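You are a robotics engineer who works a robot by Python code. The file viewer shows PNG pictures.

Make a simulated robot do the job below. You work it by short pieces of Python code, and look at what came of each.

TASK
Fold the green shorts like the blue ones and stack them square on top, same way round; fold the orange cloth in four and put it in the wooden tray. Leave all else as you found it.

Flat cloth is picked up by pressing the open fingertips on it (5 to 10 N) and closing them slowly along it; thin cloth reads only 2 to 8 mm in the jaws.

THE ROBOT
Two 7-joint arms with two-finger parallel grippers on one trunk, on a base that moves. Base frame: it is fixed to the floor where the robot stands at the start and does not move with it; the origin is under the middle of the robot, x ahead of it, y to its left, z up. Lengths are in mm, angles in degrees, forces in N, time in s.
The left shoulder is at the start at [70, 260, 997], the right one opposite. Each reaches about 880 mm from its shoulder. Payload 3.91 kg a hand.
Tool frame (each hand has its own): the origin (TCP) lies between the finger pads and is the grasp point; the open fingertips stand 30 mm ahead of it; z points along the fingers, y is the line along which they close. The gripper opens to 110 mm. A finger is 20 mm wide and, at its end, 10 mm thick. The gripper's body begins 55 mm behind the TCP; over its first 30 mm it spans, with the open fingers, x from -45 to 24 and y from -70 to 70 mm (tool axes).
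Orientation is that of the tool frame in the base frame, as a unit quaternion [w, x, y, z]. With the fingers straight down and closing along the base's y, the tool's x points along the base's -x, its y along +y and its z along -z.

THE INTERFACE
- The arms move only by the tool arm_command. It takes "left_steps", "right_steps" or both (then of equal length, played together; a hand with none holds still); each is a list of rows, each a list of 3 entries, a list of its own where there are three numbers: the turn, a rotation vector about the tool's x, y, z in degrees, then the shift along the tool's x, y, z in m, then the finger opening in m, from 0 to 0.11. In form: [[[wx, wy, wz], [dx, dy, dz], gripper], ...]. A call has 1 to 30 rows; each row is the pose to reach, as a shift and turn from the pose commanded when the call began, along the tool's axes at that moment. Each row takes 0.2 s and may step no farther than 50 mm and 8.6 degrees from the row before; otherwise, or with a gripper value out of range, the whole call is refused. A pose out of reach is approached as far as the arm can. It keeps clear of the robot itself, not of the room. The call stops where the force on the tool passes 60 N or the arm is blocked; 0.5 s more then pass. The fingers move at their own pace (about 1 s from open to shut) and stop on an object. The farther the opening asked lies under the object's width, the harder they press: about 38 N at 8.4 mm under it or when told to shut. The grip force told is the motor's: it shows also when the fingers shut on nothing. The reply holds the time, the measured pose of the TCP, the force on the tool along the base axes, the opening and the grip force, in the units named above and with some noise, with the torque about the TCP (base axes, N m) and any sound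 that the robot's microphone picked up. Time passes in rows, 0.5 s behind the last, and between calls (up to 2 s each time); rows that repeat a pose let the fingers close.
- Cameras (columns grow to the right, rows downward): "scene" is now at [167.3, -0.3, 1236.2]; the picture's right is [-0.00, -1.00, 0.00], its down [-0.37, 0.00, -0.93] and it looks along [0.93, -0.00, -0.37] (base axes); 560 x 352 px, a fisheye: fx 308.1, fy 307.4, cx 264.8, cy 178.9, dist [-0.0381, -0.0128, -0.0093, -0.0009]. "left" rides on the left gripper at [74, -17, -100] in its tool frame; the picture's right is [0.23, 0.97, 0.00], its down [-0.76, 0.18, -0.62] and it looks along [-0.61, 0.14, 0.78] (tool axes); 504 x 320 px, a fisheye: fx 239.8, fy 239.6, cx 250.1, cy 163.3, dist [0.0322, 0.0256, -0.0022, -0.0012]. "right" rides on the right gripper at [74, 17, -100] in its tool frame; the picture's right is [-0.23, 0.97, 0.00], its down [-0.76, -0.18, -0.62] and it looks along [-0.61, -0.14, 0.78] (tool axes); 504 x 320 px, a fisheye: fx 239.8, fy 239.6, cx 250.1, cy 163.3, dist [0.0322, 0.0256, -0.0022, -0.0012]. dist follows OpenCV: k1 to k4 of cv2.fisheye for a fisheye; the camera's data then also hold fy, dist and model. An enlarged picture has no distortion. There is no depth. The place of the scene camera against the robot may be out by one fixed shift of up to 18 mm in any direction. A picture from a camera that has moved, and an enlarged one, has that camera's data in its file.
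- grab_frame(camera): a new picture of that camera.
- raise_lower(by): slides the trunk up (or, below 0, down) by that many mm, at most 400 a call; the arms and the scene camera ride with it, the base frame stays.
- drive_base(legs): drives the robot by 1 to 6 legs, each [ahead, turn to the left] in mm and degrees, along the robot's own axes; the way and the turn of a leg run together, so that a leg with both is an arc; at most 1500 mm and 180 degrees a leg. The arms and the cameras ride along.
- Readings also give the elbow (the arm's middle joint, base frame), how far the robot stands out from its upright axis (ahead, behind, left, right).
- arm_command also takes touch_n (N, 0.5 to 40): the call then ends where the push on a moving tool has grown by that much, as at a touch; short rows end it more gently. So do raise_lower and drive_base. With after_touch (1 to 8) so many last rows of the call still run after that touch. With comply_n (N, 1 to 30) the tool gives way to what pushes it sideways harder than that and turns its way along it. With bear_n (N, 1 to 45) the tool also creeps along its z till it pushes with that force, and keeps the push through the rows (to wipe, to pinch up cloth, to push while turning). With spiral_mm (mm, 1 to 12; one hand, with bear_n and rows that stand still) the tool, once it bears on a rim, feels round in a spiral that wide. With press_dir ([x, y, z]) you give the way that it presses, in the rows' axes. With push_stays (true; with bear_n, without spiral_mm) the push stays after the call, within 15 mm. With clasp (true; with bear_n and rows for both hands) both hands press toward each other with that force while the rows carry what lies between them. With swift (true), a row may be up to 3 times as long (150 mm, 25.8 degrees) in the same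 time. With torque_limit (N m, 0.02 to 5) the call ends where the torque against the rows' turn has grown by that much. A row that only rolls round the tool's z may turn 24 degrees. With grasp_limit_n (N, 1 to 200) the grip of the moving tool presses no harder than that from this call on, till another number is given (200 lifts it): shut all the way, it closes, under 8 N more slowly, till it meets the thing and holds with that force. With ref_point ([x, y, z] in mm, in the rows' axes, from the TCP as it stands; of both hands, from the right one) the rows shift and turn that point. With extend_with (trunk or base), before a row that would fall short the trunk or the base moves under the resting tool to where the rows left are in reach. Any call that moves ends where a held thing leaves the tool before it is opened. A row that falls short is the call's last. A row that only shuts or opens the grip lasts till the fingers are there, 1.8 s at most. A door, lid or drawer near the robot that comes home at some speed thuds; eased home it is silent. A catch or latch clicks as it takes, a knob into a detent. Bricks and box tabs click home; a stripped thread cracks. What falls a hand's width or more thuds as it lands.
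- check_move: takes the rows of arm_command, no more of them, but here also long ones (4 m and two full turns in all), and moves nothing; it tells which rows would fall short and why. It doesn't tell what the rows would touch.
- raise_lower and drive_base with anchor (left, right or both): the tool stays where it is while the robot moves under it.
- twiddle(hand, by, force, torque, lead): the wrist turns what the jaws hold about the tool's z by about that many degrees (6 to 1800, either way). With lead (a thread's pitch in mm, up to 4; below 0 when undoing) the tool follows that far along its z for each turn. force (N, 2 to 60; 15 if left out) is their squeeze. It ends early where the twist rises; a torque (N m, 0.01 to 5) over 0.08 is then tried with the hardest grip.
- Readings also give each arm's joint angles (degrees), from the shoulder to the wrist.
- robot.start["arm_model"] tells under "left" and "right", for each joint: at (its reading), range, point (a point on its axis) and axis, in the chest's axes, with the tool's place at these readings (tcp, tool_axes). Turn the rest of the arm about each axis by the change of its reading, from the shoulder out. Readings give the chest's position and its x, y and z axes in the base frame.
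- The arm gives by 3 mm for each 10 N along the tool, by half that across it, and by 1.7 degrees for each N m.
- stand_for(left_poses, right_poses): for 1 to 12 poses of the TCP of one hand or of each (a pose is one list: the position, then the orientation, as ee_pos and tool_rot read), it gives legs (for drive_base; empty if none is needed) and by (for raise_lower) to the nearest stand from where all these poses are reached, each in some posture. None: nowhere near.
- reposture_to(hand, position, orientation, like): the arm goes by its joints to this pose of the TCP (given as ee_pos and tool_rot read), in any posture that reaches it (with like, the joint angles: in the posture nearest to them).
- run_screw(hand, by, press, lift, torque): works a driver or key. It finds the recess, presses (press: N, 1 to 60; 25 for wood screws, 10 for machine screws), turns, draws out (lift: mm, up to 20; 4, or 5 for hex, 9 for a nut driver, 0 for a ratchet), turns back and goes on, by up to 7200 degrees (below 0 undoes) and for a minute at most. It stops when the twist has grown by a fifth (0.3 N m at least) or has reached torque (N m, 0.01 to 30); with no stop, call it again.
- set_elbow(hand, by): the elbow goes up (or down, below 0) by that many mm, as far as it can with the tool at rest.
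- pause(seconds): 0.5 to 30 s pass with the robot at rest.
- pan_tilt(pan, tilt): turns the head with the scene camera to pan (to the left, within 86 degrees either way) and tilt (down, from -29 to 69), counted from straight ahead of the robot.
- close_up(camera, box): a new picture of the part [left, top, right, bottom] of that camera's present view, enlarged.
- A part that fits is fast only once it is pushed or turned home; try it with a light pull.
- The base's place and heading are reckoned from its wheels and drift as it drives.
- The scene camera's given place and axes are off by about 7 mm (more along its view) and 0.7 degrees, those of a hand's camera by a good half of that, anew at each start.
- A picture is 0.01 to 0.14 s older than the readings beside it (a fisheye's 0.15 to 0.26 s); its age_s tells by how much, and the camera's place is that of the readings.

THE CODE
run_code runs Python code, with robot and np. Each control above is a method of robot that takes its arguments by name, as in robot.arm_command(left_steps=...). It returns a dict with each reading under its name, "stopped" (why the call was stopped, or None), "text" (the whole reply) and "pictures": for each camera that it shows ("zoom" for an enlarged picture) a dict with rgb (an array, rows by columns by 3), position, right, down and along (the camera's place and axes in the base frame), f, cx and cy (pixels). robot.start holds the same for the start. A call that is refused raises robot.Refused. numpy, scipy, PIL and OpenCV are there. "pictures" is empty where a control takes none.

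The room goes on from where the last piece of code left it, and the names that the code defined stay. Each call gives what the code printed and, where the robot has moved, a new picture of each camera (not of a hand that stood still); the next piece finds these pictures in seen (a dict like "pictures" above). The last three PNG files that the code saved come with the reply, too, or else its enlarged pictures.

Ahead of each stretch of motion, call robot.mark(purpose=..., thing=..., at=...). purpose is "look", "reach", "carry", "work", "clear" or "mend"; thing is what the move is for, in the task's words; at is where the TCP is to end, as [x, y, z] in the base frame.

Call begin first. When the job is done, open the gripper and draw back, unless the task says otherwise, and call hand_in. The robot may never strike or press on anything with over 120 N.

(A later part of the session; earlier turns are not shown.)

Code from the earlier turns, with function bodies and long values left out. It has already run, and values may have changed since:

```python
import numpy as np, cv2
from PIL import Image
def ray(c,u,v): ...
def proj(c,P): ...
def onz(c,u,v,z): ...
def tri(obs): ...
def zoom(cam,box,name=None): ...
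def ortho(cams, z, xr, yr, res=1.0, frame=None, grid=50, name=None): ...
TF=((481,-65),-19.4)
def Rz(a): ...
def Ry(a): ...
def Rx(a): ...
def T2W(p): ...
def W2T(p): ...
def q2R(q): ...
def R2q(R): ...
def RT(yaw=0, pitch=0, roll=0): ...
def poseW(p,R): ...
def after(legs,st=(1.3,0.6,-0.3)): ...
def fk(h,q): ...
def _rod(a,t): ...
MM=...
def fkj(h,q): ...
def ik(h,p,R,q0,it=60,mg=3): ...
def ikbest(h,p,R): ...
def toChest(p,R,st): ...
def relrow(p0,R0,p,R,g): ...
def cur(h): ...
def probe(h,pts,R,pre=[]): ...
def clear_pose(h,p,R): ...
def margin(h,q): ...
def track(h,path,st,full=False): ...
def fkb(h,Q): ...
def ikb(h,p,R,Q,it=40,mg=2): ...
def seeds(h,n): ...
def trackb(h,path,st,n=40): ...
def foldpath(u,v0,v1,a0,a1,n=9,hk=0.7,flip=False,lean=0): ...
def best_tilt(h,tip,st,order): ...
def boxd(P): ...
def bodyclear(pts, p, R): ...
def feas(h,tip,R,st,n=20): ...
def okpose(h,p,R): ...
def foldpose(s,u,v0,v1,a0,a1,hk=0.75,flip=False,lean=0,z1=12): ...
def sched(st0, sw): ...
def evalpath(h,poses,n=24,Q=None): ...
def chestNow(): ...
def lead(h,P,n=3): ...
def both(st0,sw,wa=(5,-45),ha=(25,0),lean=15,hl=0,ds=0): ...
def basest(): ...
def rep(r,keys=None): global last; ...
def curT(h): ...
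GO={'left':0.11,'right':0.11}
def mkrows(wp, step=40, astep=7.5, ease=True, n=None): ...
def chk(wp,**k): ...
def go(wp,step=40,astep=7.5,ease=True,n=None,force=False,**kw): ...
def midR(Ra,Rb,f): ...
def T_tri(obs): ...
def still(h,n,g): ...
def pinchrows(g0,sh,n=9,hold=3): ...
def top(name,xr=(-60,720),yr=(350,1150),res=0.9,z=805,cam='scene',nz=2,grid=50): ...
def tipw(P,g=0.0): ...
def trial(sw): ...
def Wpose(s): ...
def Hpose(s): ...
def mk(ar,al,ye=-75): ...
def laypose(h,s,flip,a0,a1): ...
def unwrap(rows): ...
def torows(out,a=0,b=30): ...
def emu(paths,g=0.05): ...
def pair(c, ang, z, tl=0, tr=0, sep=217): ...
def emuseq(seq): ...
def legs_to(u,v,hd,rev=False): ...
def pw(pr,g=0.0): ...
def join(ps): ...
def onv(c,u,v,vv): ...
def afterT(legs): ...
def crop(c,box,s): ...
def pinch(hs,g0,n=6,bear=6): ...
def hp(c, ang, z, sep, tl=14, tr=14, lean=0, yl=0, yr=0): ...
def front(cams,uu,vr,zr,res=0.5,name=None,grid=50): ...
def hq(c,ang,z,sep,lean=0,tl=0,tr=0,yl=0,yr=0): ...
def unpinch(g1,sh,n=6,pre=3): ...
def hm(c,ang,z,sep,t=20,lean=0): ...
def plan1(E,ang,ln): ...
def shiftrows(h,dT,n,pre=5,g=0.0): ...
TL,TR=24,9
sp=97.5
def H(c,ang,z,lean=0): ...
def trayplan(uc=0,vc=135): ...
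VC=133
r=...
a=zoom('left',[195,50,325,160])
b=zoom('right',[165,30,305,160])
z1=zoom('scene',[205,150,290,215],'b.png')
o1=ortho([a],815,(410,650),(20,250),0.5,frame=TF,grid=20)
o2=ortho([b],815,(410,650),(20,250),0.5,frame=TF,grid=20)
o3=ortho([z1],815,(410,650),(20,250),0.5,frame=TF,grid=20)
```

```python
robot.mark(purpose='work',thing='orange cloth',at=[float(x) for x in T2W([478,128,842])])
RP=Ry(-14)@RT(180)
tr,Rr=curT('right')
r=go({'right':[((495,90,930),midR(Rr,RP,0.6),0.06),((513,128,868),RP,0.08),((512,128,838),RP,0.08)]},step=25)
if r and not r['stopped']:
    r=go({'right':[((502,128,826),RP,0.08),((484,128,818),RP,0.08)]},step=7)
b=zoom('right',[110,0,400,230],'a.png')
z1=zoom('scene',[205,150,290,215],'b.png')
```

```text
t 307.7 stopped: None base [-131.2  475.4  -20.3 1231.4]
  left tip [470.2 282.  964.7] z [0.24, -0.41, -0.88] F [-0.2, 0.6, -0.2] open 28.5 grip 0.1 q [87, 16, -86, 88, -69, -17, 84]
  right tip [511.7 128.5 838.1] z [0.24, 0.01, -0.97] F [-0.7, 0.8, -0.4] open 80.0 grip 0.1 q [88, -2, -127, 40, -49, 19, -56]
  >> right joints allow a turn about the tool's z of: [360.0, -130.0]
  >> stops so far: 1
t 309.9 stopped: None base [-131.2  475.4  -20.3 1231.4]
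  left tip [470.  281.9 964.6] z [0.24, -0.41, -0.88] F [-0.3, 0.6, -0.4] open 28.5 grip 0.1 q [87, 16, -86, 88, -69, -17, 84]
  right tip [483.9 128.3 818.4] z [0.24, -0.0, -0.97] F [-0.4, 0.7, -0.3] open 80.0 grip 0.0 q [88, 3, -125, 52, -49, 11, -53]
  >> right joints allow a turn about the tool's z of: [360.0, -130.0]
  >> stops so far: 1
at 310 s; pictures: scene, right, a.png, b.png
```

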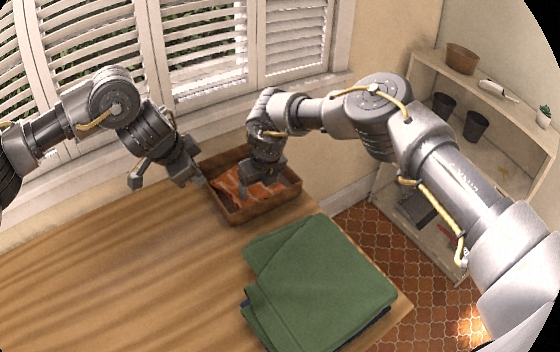

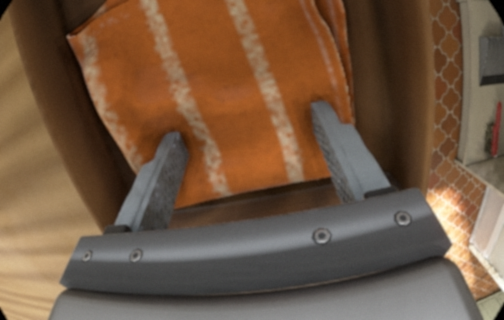

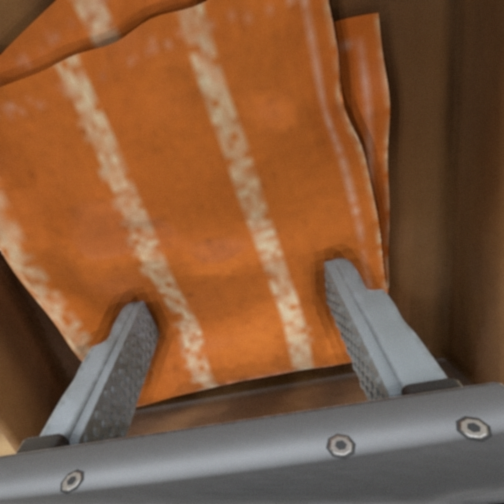

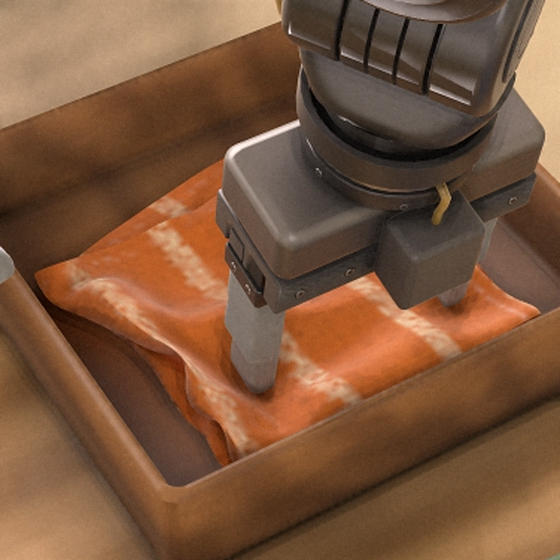

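```python
o0=ortho([seen['right']],816,(410,650),(20,250),0.5,frame=TF,grid=20)
r=go({'right':[((470,128,814),RP,0.08)]},step=6)
if r and not r['stopped']:
    r=robot.arm_command(right_steps=still('right',7,0.08),bear_n=5);rep(r)
c=robot.grab_frame(camera='right')['pictures']['right']
o1=ortho([c],812,(410,650),(20,250),0.5,frame=TF,grid=20)
Image.fromarray(np.hstack([o0,o1])).save('c.png')
z1=zoom('scene',[205,150,290,215],'b.png')
```

```text
t 311.2 stopped: None base [-131.2  475.4  -20.3 1231.4]
  left tip [470.3 282.  964.5] z [0.24, -0.41, -0.88] F [-0.1, 0.5, -0.1] open 28.5 grip 0.0 q [87, 16, -86, 88, -69, -17, 84]
  right tip [470.4 128.2 814.1] z [0.24, 0.0, -0.97] F [-0.2, 0.3, 0.1] open 80.0 grip 0.1 q [88, 6, -124, 58, -48, 7, -51]
  >> right joints allow a turn about the tool's z of: [360.0, -130.0]
  >> stops so far: 1
t 312.9 stopped: None base [-131.2  475.4  -20.3 1231.4]
  left tip [469.7 282.2 964.9] z [0.24, -0.41, -0.88] F [-0.3, 0.5, -0.2] open 28.5 grip 0.0 q [87, 16, -86, 88, -69, -17, 84]
  right tip [470.8 127.9 812.7] z [0.24, -0.0, -0.97] F [-0.5, 0.7, 4.7] open 80.0 grip 0.0 q [88, 6, -124, 57, -48, 7, -51]
  >> right joints allow a turn about the tool's z of: [360.0, -130.0]
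  >> stops so far: 1
at 313 s; pictures: scene, right, c.png, b.png
```

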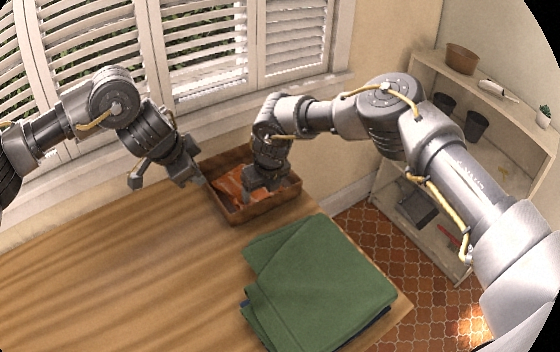

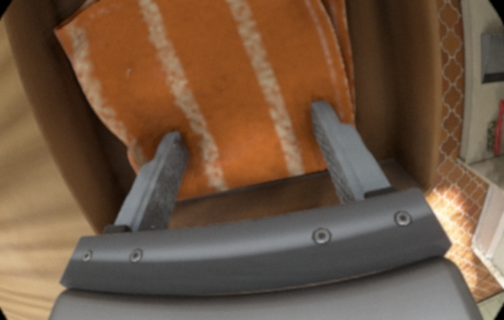

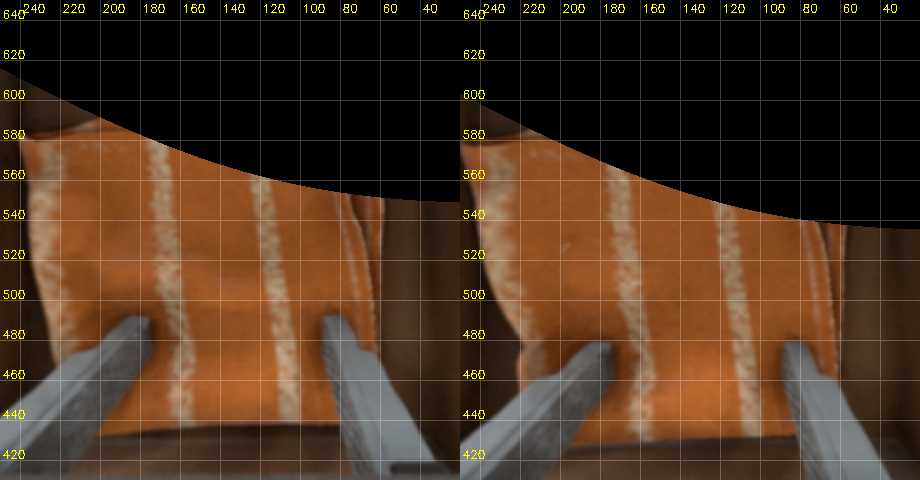

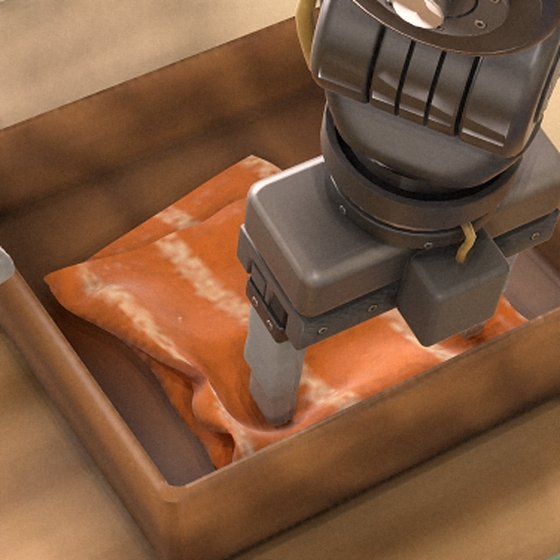

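```python
robot.mark(purpose='clear',thing='orange cloth',at=[float(x) for x in T2W([490,30,1000])])
r=go({'right':[((468,128,850),RP,0.08),((475,110,900),RP,0.08),((500,40,975),Ry(-14)@Rx(8)@RT(170),0.08)]},step=25)
b=zoom('right',[40,0,300,200]);a=zoom('left',[195,50,325,160])
Image.fromarray(np.hstack([a['rgb'],b['rgb']])).save('a.png')
z1=zoom('scene',[205,150,290,215],'b.png')
o1=ortho([a],815,(410,650),(20,250),0.5,frame=TF,grid=20)
o2=ortho([b],815,(410,650),(20,250),0.5,frame=TF,grid=20)
o3=ortho([z1],815,(410,650),(20,250),0.5,frame=TF,grid=20)
Image.fromarray(np.hstack([o1,o2,o3])).save('c.png')
```

```text
t 315.3 stopped: None base [-131.2  475.4  -20.3 1231.4]
  left tip [470.2 281.8 964.6] z [0.24, -0.41, -0.88] F [0.0, 0.5, -0.8] open 28.5 grip 0.0 q [87, 16, -86, 88, -69, -17, 84]
  right tip [500.2  39.9 972.2] z [0.24, 0.14, -0.96] F [-0.3, 0.6, -0.2] open 80.0 grip 0.2 q [100, 9, -123, 42, -57, 34, -58]
  >> right joints allow a turn about the tool's z of: [250.0, -130.0]
  >> stops so far: 1
at 315 s; pictures: scene, right, a.png, b.png, c.png
```

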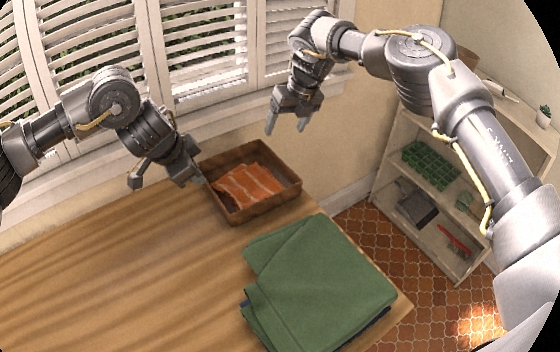

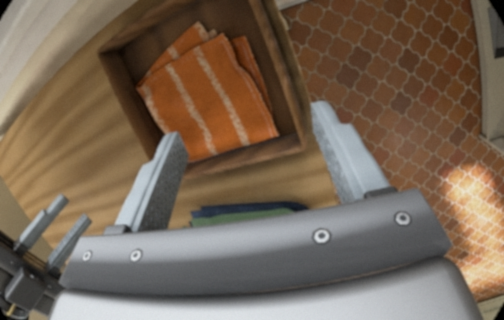

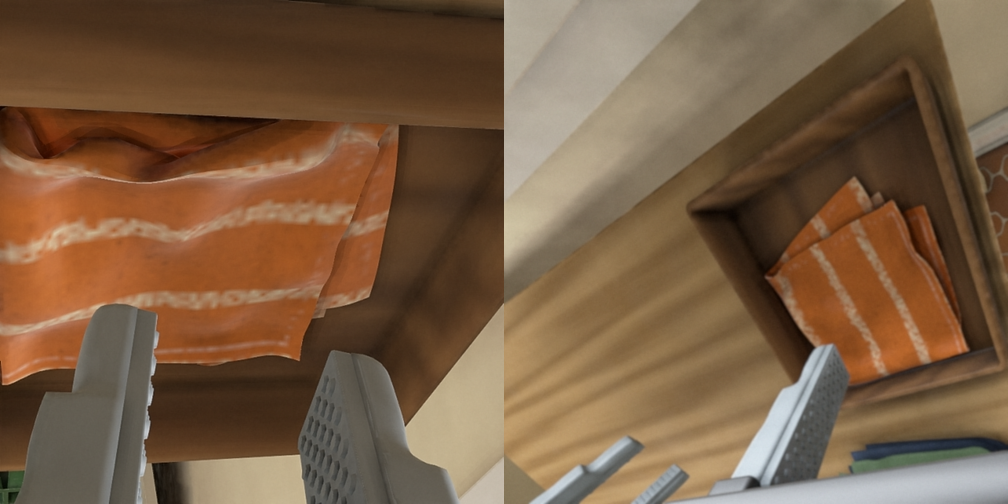

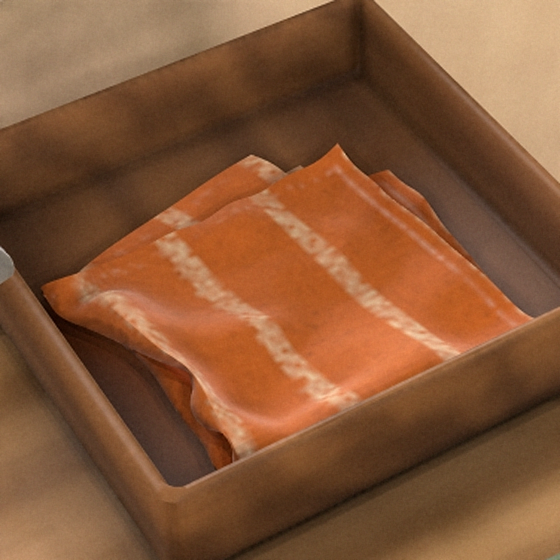

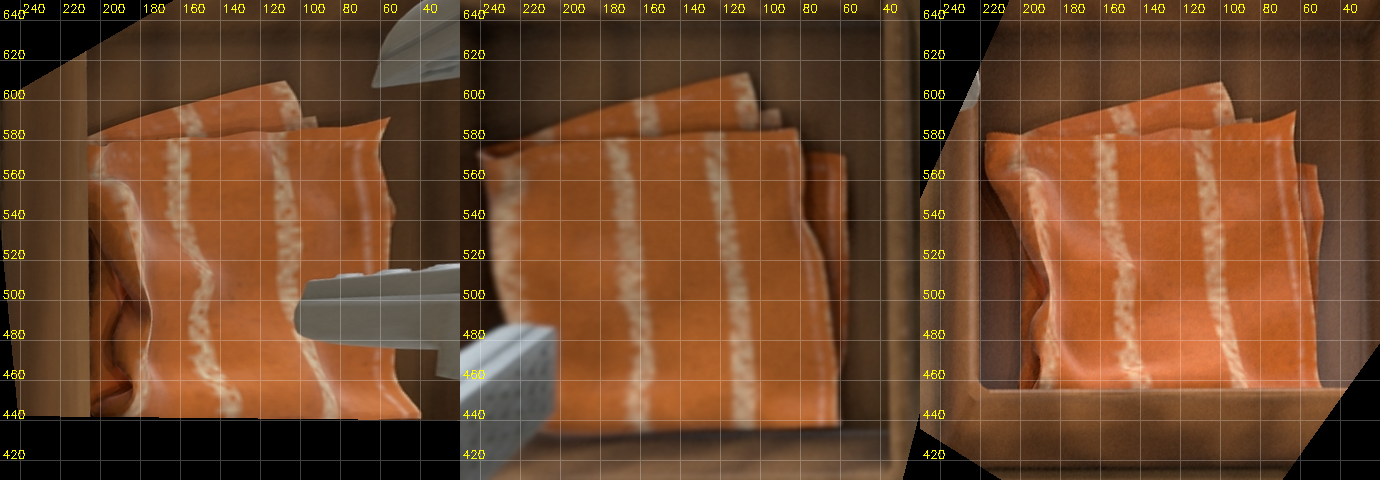

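```python
robot.mark(purpose='work',thing='orange cloth',at=[float(x) for x in T2W([580,88,840])])
r=robot.drive_base(legs=[[0,17]]);rep(r)
RQ=Ry(-12)@RT(170)
r=go({'right':[((590,150,900),RQ,0.02),((597,114,840),RQ,0.0)]},step=28)
b=zoom('right',[100,0,400,200],'a.png')
z1=zoom('scene',[235,145,335,235],'b.png')
o2=ortho([b],812,(480,660),(20,250),0.4,frame=TF,grid=20);o3=ortho([z1],812,(480,660),(20,250),0.4,frame=TF,grid=20)
Image.fromarray(np.hstack([o2,o3])).save('c.png')
```

```text
t 317.3 stopped: None base [-133.7  473.3   -2.9 1231.4]
  left tip [500.7 466.9 964.8] z [0.34, -0.32, -0.88] F [-0.7, 0.2, -0.2] open 28.5 grip 0.0 q [87, 16, -86, 88, -69, -17, 84]
  right tip [600.6 243.7 972.1] z [0.19, 0.2, -0.96] F [-0.5, 0.8, -0.3] open 80.0 grip 0.1 q [100, 9, -123, 42, -57, 34, -58]
  >> stops so far: 1
t 319.6 stopped: None base [-133.7  473.3   -2.9 1231.4]
  left tip [500.8 467.4 964.7] z [0.34, -0.32, -0.88] F [-0.3, 0.2, -0.4] open 28.5 grip 0.0 q [87, 16, -86, 88, -69, -17, 84]
  right tip [597.  115.1 840. ] z [0.21, -0.0, -0.98] F [-0.6, 0.3, -0.7] open 0.0 grip 29.3 q [86, 11, -130, 26, -52, 28, -52]
  >> right joints allow a turn about the tool's z of: [230.0, -130.0]
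  >> stops so far: 1
at 320 s; pictures: scene, right, left, a.png, b.png, c.png
```

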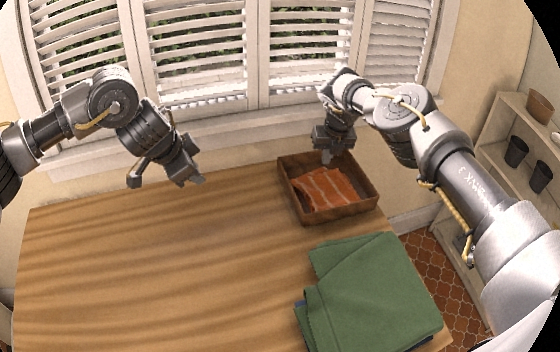

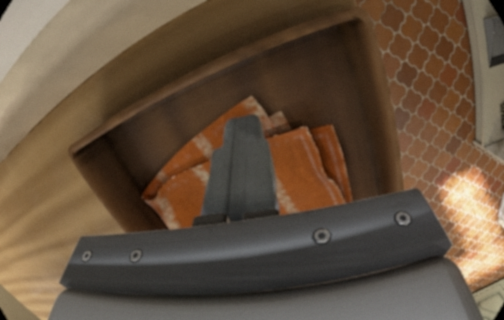

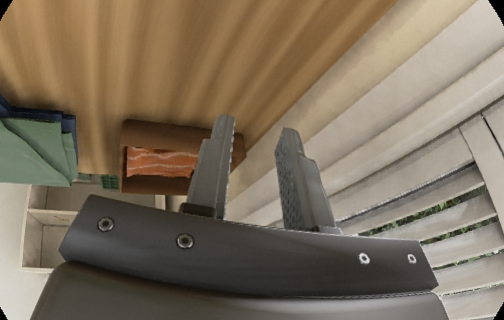

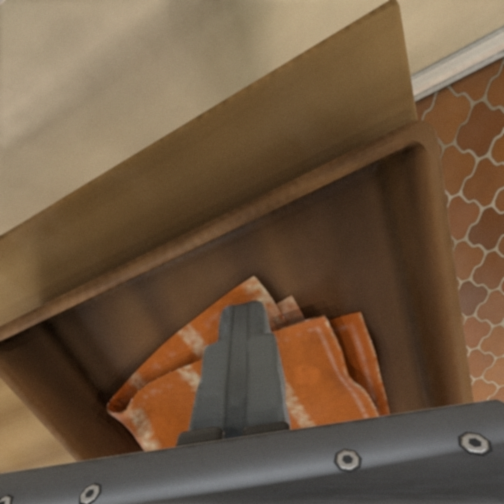

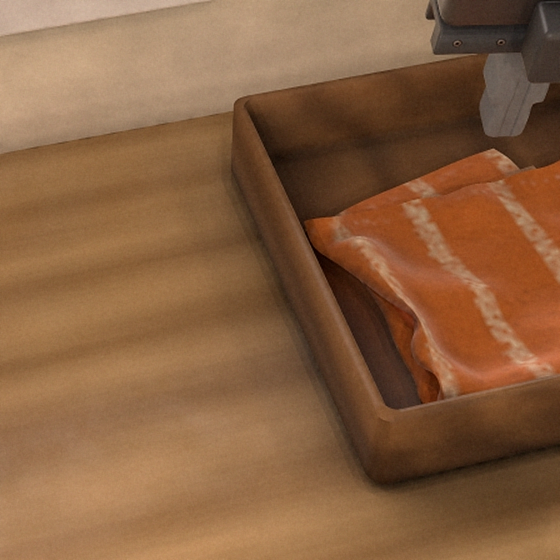

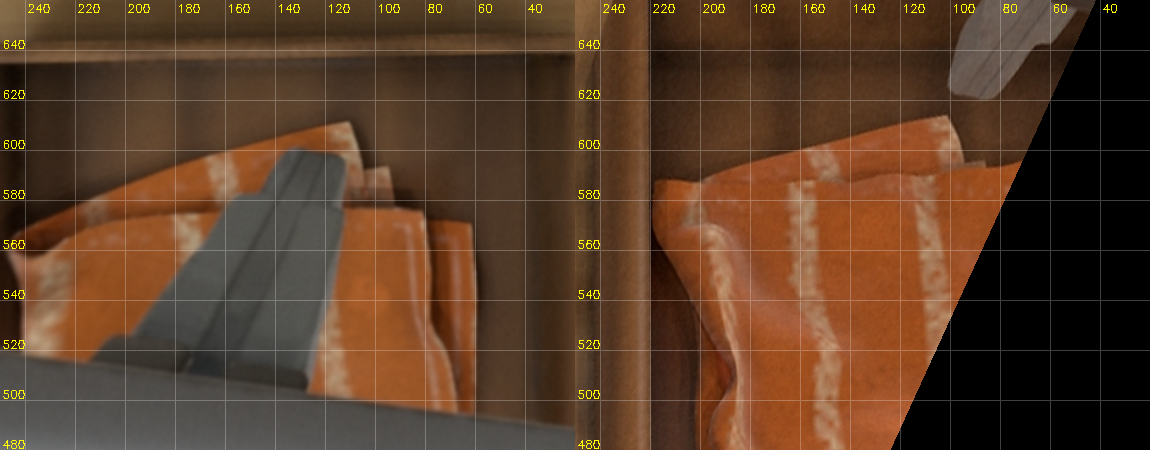

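```python
r=go({'right':[((598,120,815),RQ,0.0)]},step=12)
if r and not r['stopped']:
    r=robot.arm_command(right_steps=shiftrows('right',[-12,-27,0],7,pre=6),bear_n=4.5);rep(r)
b=zoom('right',[100,0,400,200],'a.png')
z1=zoom('scene',[280,145,385,235],'b.png')
o2=ortho([b],812,(480,660),(20,250),0.4,frame=TF,grid=20);o3=ortho([z1],812,(480,660),(20,250),0.4,frame=TF,grid=20)
Image.fromarray(np.hstack([o2,o3])).save('c.png')
```

```text
t 320.9 stopped: None base [-133.7  473.3   -2.9 1231.4]
  left tip [500.9 467.5 964.6] z [0.34, -0.32, -0.88] F [-0.2, 0.4, -0.4] open 28.5 grip 0.1 q [87, 16, -86, 88, -69, -17, 84]
  right tip [598.  119.5 814.9] z [0.2, 0.0, -0.98] F [-0.6, 0.6, 0.0] open 0.0 grip 29.2 q [82, 7, -138, 18, -47, 36, -48]
  >> right joints allow a turn about the tool's z of: [220.0, -130.0]
  >> stops so far: 1
t 324.0 stopped: None base [-133.7  473.3   -2.9 1231.4]
  left tip [500.3 467.9 965.1] z [0.35, -0.32, -0.88] F [-0.1, 0.4, -0.3] open 28.5 grip 0.0 q [87, 16, -86, 88, -69, -17, 84]
  right tip [588.5  93.4 811. ] z [0.21, 0.0, -0.98] F [1.2, 1.0, 6.0] open 0.0 grip 30.0 q [82, 11, -133, 22, -48, 31, -52]
  >> right joints allow a turn about the tool's z of: [230.0, -130.0]
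  >> stops so far: 1
at 324 s; pictures: scene, right, a.png, b.png, c.png
```

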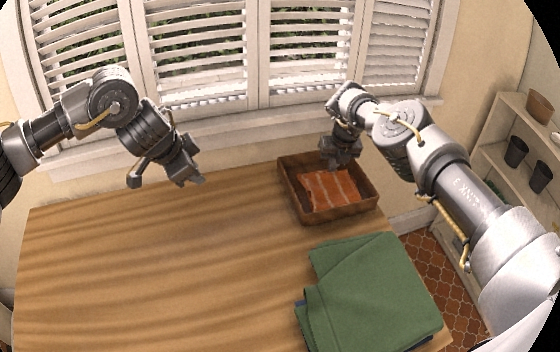

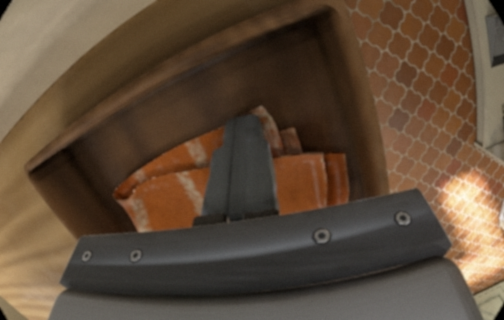

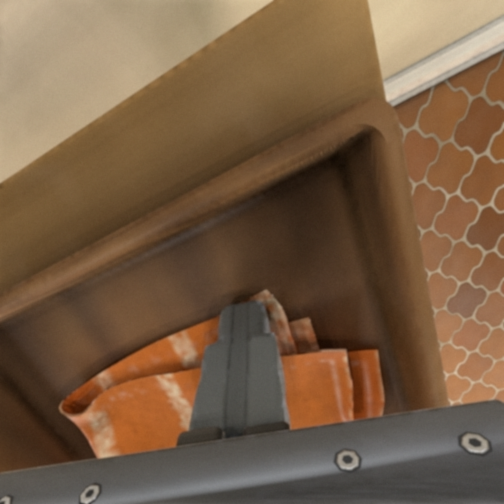

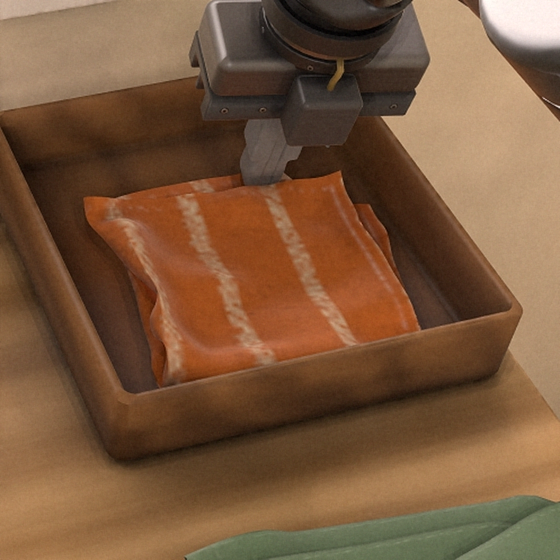

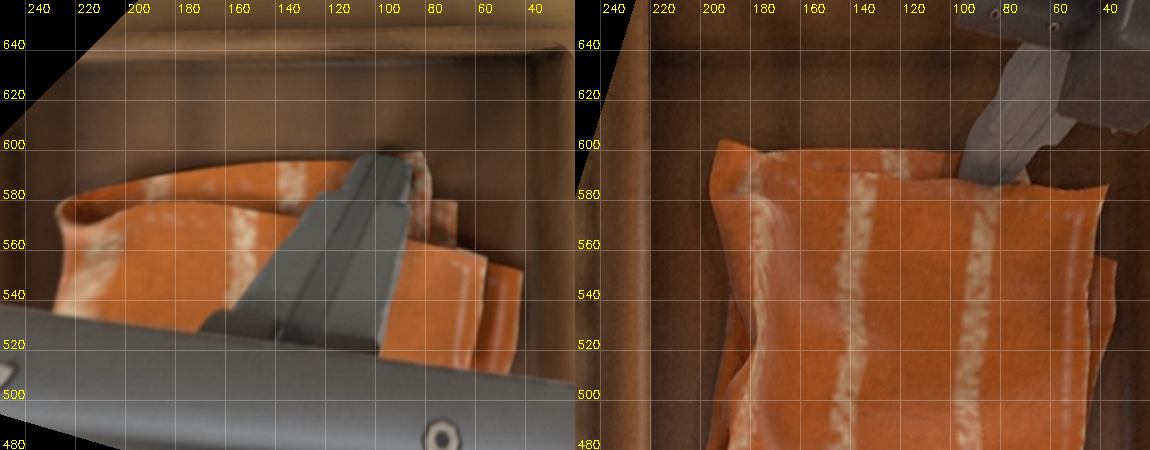

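```python
robot.mark(purpose='mend',thing='orange cloth',at=[float(x) for x in T2W([585,200,845])])
RQ2=Ry(-12)@RT(180)
r=go({'right':[((587,95,850),RQ,0.0),((585,150,880),RQ2,0.02),((586,196,872),RQ2,0.04)]},step=22)
b=zoom('right',[120,30,380,230],'a.png')
z1=zoom('scene',[275,145,385,235],'b.png')
```

```text
t 326.2 stopped: None base [-133.7  473.3   -2.9 1231.4]
  left tip [500.7 467.4 964.7] z [0.34, -0.32, -0.88] F [-0.3, 0.4, -0.6] open 28.5 grip 0.0 q [87, 16, -86, 88, -69, -17, 84]
  right tip [585.7 195.  868.6] z [0.21, -0.0, -0.98] F [-0.8, 0.3, -0.3] open 40.2 grip 0.1 q [91, 11, -122, 44, -57, 16, -52]
  >> right joints allow a turn about the tool's z of: [360.0, -140.0]
  >> stops so far: 1
at 326 s; pictures: scene, right, a.png, b.png
```

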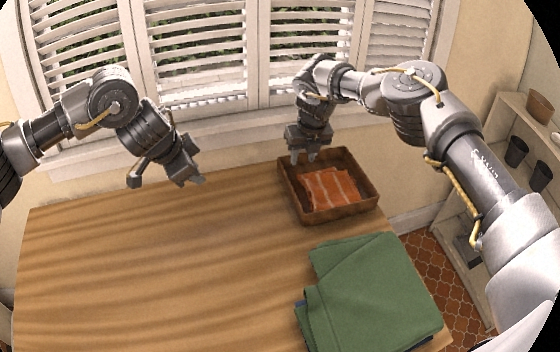

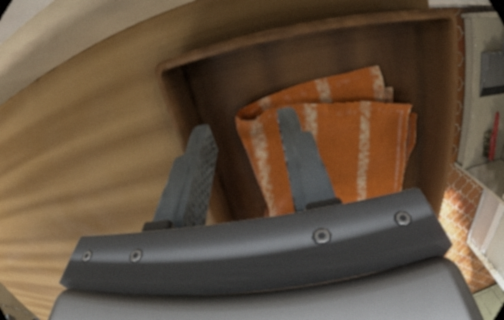

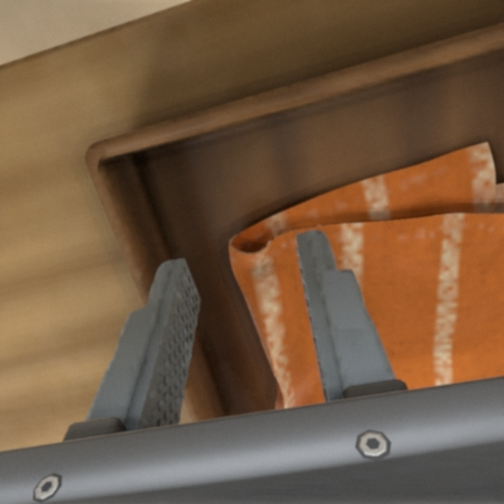

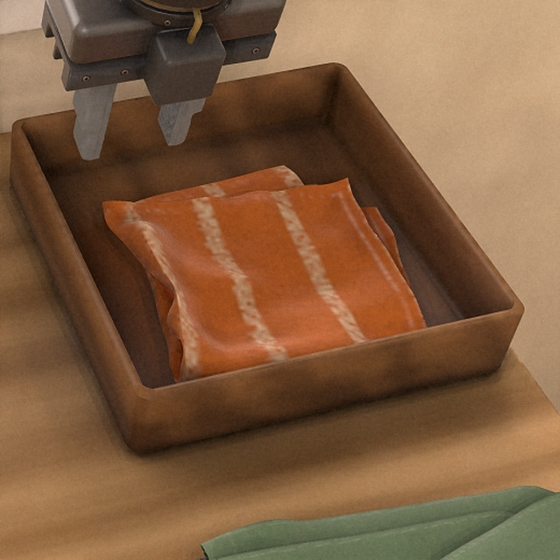

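```python
sc=robot.grab_frame(camera='scene')['pictures']['scene']
rc=robot.grab_frame(camera='right')['pictures']['right']
lc=robot.grab_frame(camera='left')['pictures']['left']
Image.fromarray(sc['rgb']).resize((1120,704),Image.LANCZOS).save('a.png')
Image.fromarray(rc['rgb']).resize((1008,640),Image.LANCZOS).save('b.png')
top('c.png',xr=(380,680),yr=(-10,300),res=0.35,z=815,nz=1)
print(basest())
```

```text
(np.float64(-133.69045886635115), np.float64(473.2638917222657), -2.900000000000002, 1231.4)
at 326 s; pictures: a.png, b.png, c.png
```

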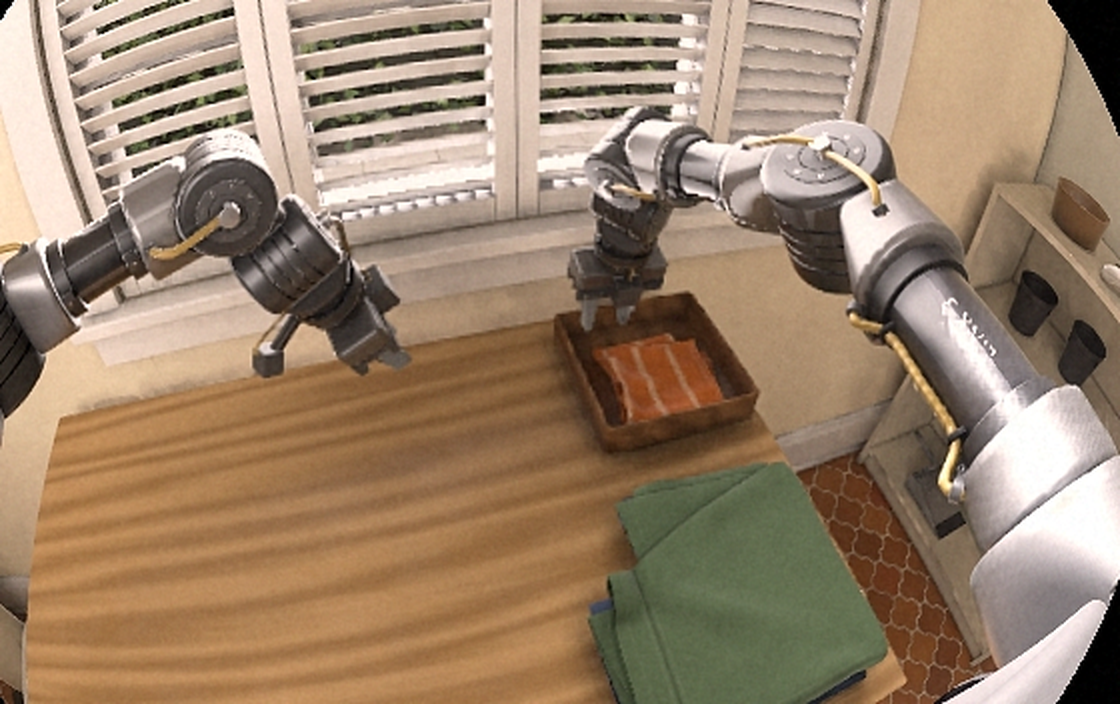

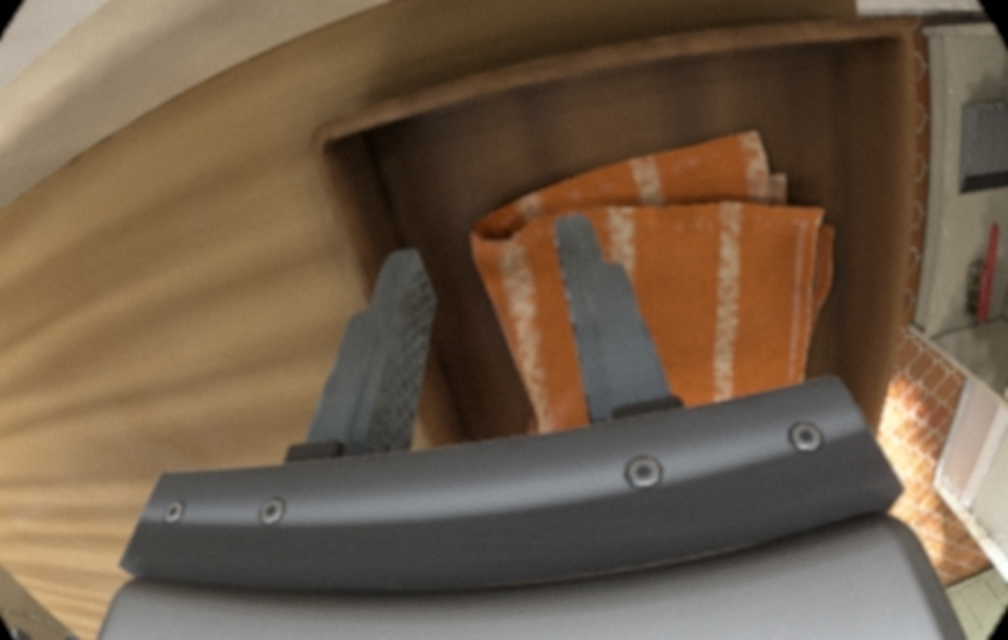

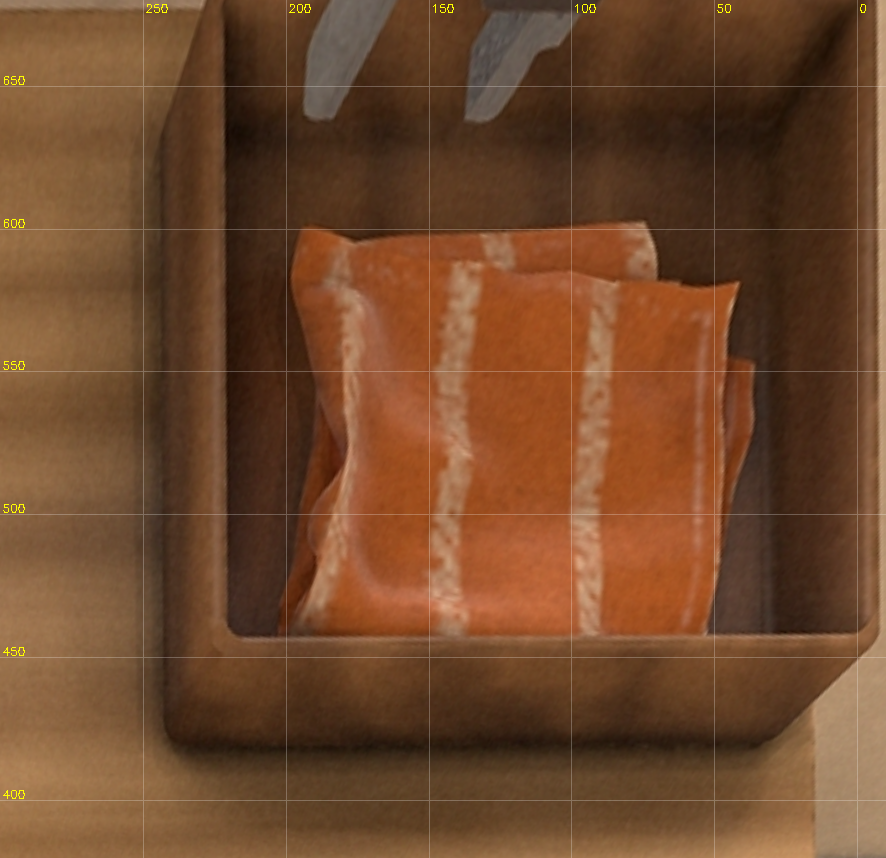

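```python
za=zoom('right',[200,80,320,180],'a.png')
zb=zoom('scene',[280,150,385,225],'b.png')
Image.fromarray(lc['rgb']).resize((1008,640),Image.LANCZOS).save('c.png')
print(za['rgb'].shape,zb['rgb'].shape)
```

```text
(504, 504, 3) (560, 560, 3)
at 326 s; pictures: a.png, b.png, c.png
```

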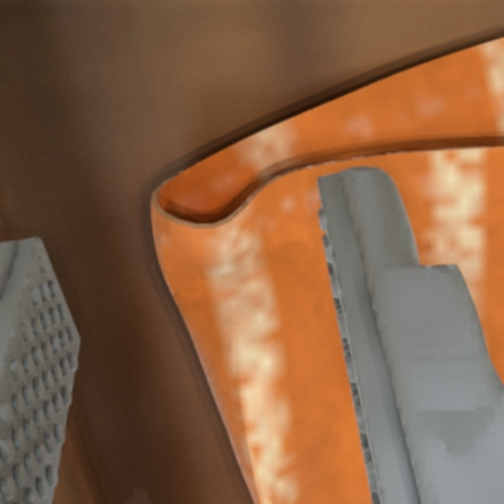

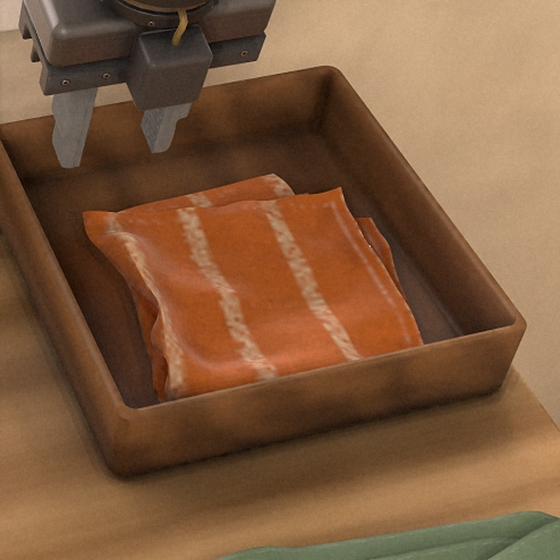

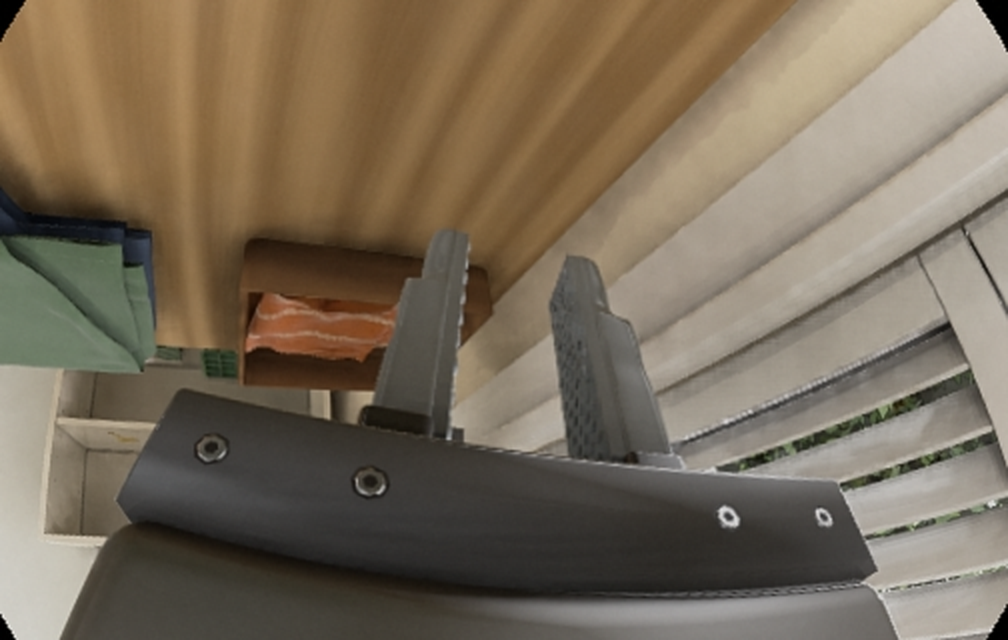

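```python
print(T_tri([(za,155,195),(zb,84,212)]))
print('stripe top',T_tri([(za,235,226),(zb,112,212)]))
print('lower half left edge', W2T(onz(zb,140,335,810)), W2T(onz(zb,153,370,810)))
print(curT('right'),curT('left'))
for h in ('left','right'): print(h,MM[h]['rg'].tolist())
```

```text
(array([586.1, 203.6, 831.2]), array([3.6, 3.6]))
stripe top (array([578. , 189.8, 834.7]), array([3.3, 3.3]))
lower half left edge [506.8 194.2 810. ] [482.  196.3 810. ]
(array([585.7, 195. , 868.6]), array([[ 1. , -0. ,  0.2],
       [-0. , -1. , -0. ],
       [ 0.2, -0. , -1. ]])) (array([500.7, 467.4, 964.7]), array([[-0.2,  0.9,  0.3],
       [ 0.9,  0.3, -0.3],
       [-0.4,  0.3, -0.9]]))
left [[-66.0, 170.0], [-23.0, 147.0], [-147.0, 147.0], [2.0, 144.0], [-84.0, 84.0], [-115.0, 115.0], [-172.0, 172.0]]
right [[-66.0, 170.0], [-23.0, 147.0], [-147.0, 147.0], [2.0, 144.0], [-84.0, 84.0], [-115.0, 115.0], [-172.0, 172.0]]
at 326 s; pictures: none, as the robot has not moved
```

```python
def HR(yaw,lean): return Rz(yaw)@Ry(-lean)@RT(180)
for fin in [(400,400,1170),(420,330,1180),(350,450,1150)]:
  for yw,ln in [(90,50),(70,55),(45,55)]:
    wp={'right':[((580,196,817),RQ2,0.0),((565,196,890),HR(0,20),0.0),((510,185,1010),HR(yw*0.15,38),0.0),((490,180,1150),HR(yw*0.4,52),0.0),(fin,HR(yw,ln),0.0)]}
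    N,t=chk(wp);print(fin,yw,ln,N,t[:200].replace('\n',' | '))
```

```text
(400, 400, 1170) 90 50 20 every row is in reach
(400, 400, 1170) 70 55 20 every row is in reach
(400, 400, 1170) 45 55 21 every row is in reach
(420, 330, 1180) 90 50 20 every row is in reach
(420, 330, 1180) 70 55 18 every row is in reach
(420, 330, 1180) 45 55 17 every row is in reach
(350, 450, 1150) 90 50 24 every row is in reach
(350, 450, 1150) 70 55 24 every row is in reach
(350, 450, 1150) 45 55 24 every row is in reach
at 326 s; pictures: scene
```

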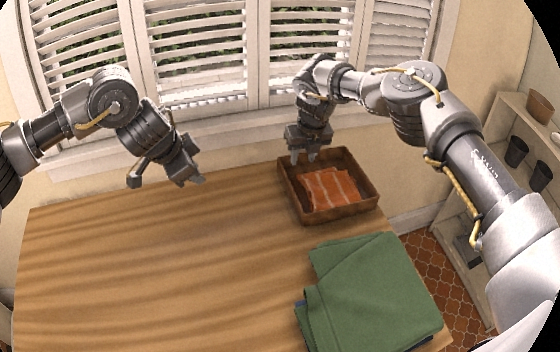

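```python
robot.mark(purpose='mend',thing='orange cloth',at=[float(x) for x in T2W((574,196,846))])
r=go({'right':[((580,196,817),RQ2,0.04)]},step=20)
r=robot.arm_command(right_steps=[[[0,0,0],[0,0,0],0.04*(1-k/5)] for k in range(1,6)]+still('right',1,0.0));rep(r);GO['right']=0.0
za=zoom('right',[170,60,370,220],'a.png')
zb=zoom('scene',[280,150,385,225],'b.png')
```

```text
t 327.8 stopped: None base [-133.7  473.3   -2.9 1231.4]
  left tip [500.7 467.4 964.8] z [0.34, -0.32, -0.88] F [-0.3, 0.2, -0.3] open 28.5 grip 0.1 q [87, 16, -86, 88, -69, -17, 84]
  right tip [579.4 196.  817.5] z [0.21, -0.0, -0.98] F [-0.5, 0.6, -0.2] open 40.2 grip 0.1 q [86, 10, -123, 41, -53, 15, -53]
  >> right joints allow a turn about the tool's z of: [360.0, -140.0]
  >> stops so far: 1
t 330.5 stopped: None base [-133.7  473.3   -2.9 1231.4]
  left tip [500.6 467.3 964.7] z [0.34, -0.32, -0.88] F [-0.2, 0.4, -0.4] open 28.5 grip 0.0 q [87, 16, -86, 88, -69, -17, 84]
  right tip [579.2 196.2 817.8] z [0.21, 0.0, -0.98] F [-0.4, 0.5, 0.7] open 2.7 grip 24.4 q [86, 10, -123, 41, -53, 15, -53]
  >> right joints allow a turn about the tool's z of: [360.0, -140.0]
  >> stops so far: 1
at 331 s; pictures: scene, right, a.png, b.png
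```

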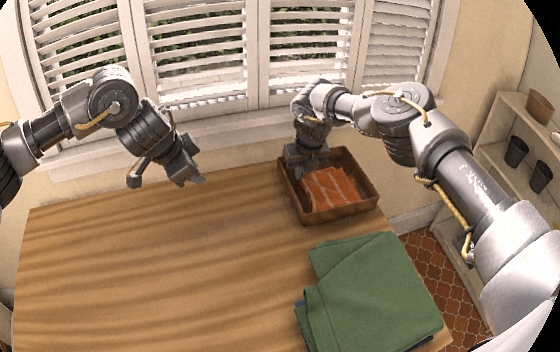

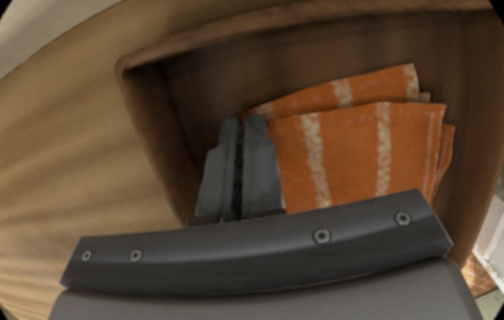

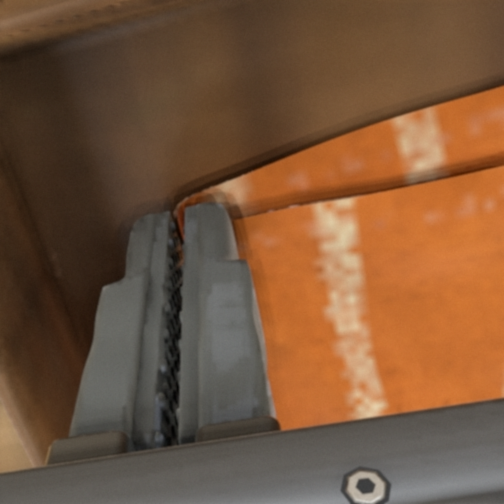

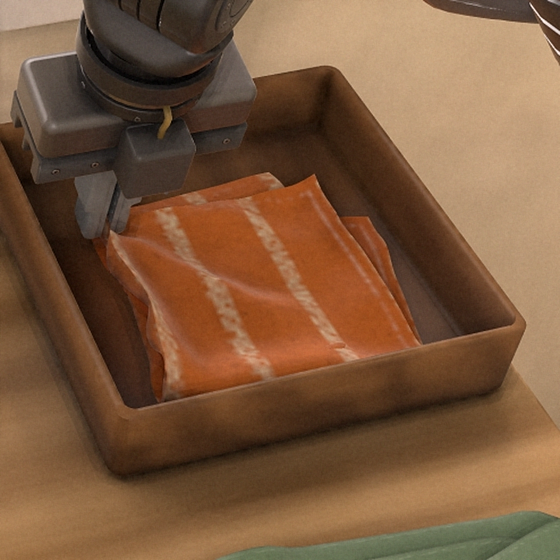

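```python
robot.mark(purpose='mend',thing='orange cloth',at=[float(x) for x in T2W((470,178,1165))])
tl_,Rl_=curT('left')
RLh=RT(-90,30)
wp={'right':[((565,196,890),HR(0,20),0.0),((515,185,1010),HR(12,38),0.0),((490,180,1150),HR(36,52),0.0)],
    'left':[((490,510,975),midR(Rl_,RLh,0.2),0.03),((460,600,1000),midR(Rl_,RLh,0.6),0.035),((420,700,1030),RLh,0.04)]}
r=go(wp,step=30)
r=robot.pan_tilt(pan=-12,tilt=30) if False else r
zb=zoom('scene',[230,20,410,230],'b.png')
```

```text
t 333.8 stopped: None base [-133.7  473.3   -2.9 1231.6]
  left tip [ 420.   700.  1030.6] z [0.0, -0.5, -0.86] F [-0.2, -0.1, -0.1] open 40.6 grip 0.1 q [96, 51, -88, 99, -71, 23, 57]
  right tip [ 491.5  180.2 1150.6] z [0.64, 0.46, -0.62] F [-0.6, 0.7, -0.6] open 2.7 grip 23.3 q [116, 57, -108, 108, -40, 1, -72]
  >> left joints allow a turn about the tool's z of: [240.0, -110.0]
  >> right joints allow a turn about the tool's z of: [250.0, -100.0]
  >> stops so far: 1
at 335 s; pictures: scene, right, left, b.png
```

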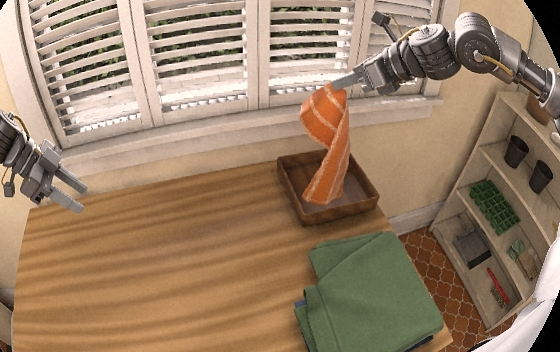

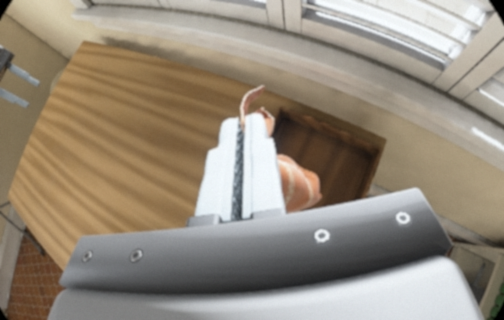

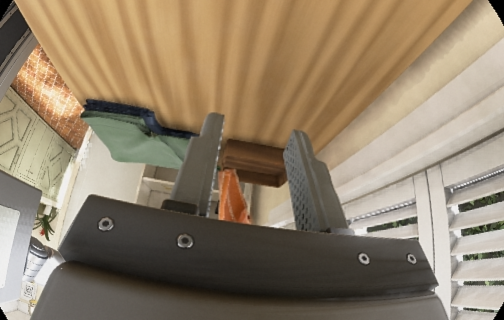

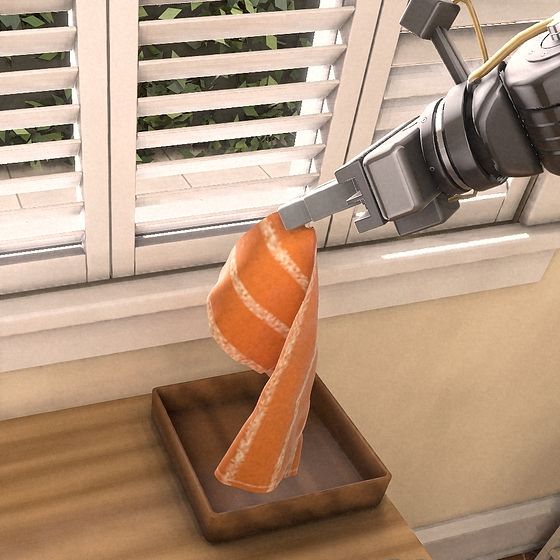

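```python
robot.mark(purpose='mend',thing='orange cloth',at=[float(x) for x in T2W((440,450,1185))])
wp={'right':[((487,200,1195),HR(45,52),0.0),((465,330,1195),HR(70,52),0.0),((440,470,1170),HR(90,50),0.0)]}
r=go(wp,step=35)
zb=zoom('scene',[110,10,310,250],'b.png')
zl=zoom('left',[150,100,350,260],'a.png')
```

```text
t 338.3 stopped: None base [-133.7  473.3   -2.9 1231.5]
  left tip [ 420.2  700.1 1030.5] z [0.0, -0.5, -0.86] F [0.0, 0.2, -0.2] open 40.6 grip 0.1 q [96, 51, -88, 99, -71, 23, 57]
  right tip [ 439.9  470.5 1169.5] z [0.0, 0.77, -0.64] F [-0.3, 0.8, -0.7] open 2.7 grip 23.4 q [112, 24, -103, 89, -32, 35, -92]
  >> right joints allow a turn about the tool's z of: [280.0, -100.0]
  >> stops so far: 1
at 340 s; pictures: scene, right, b.png, a.png
```

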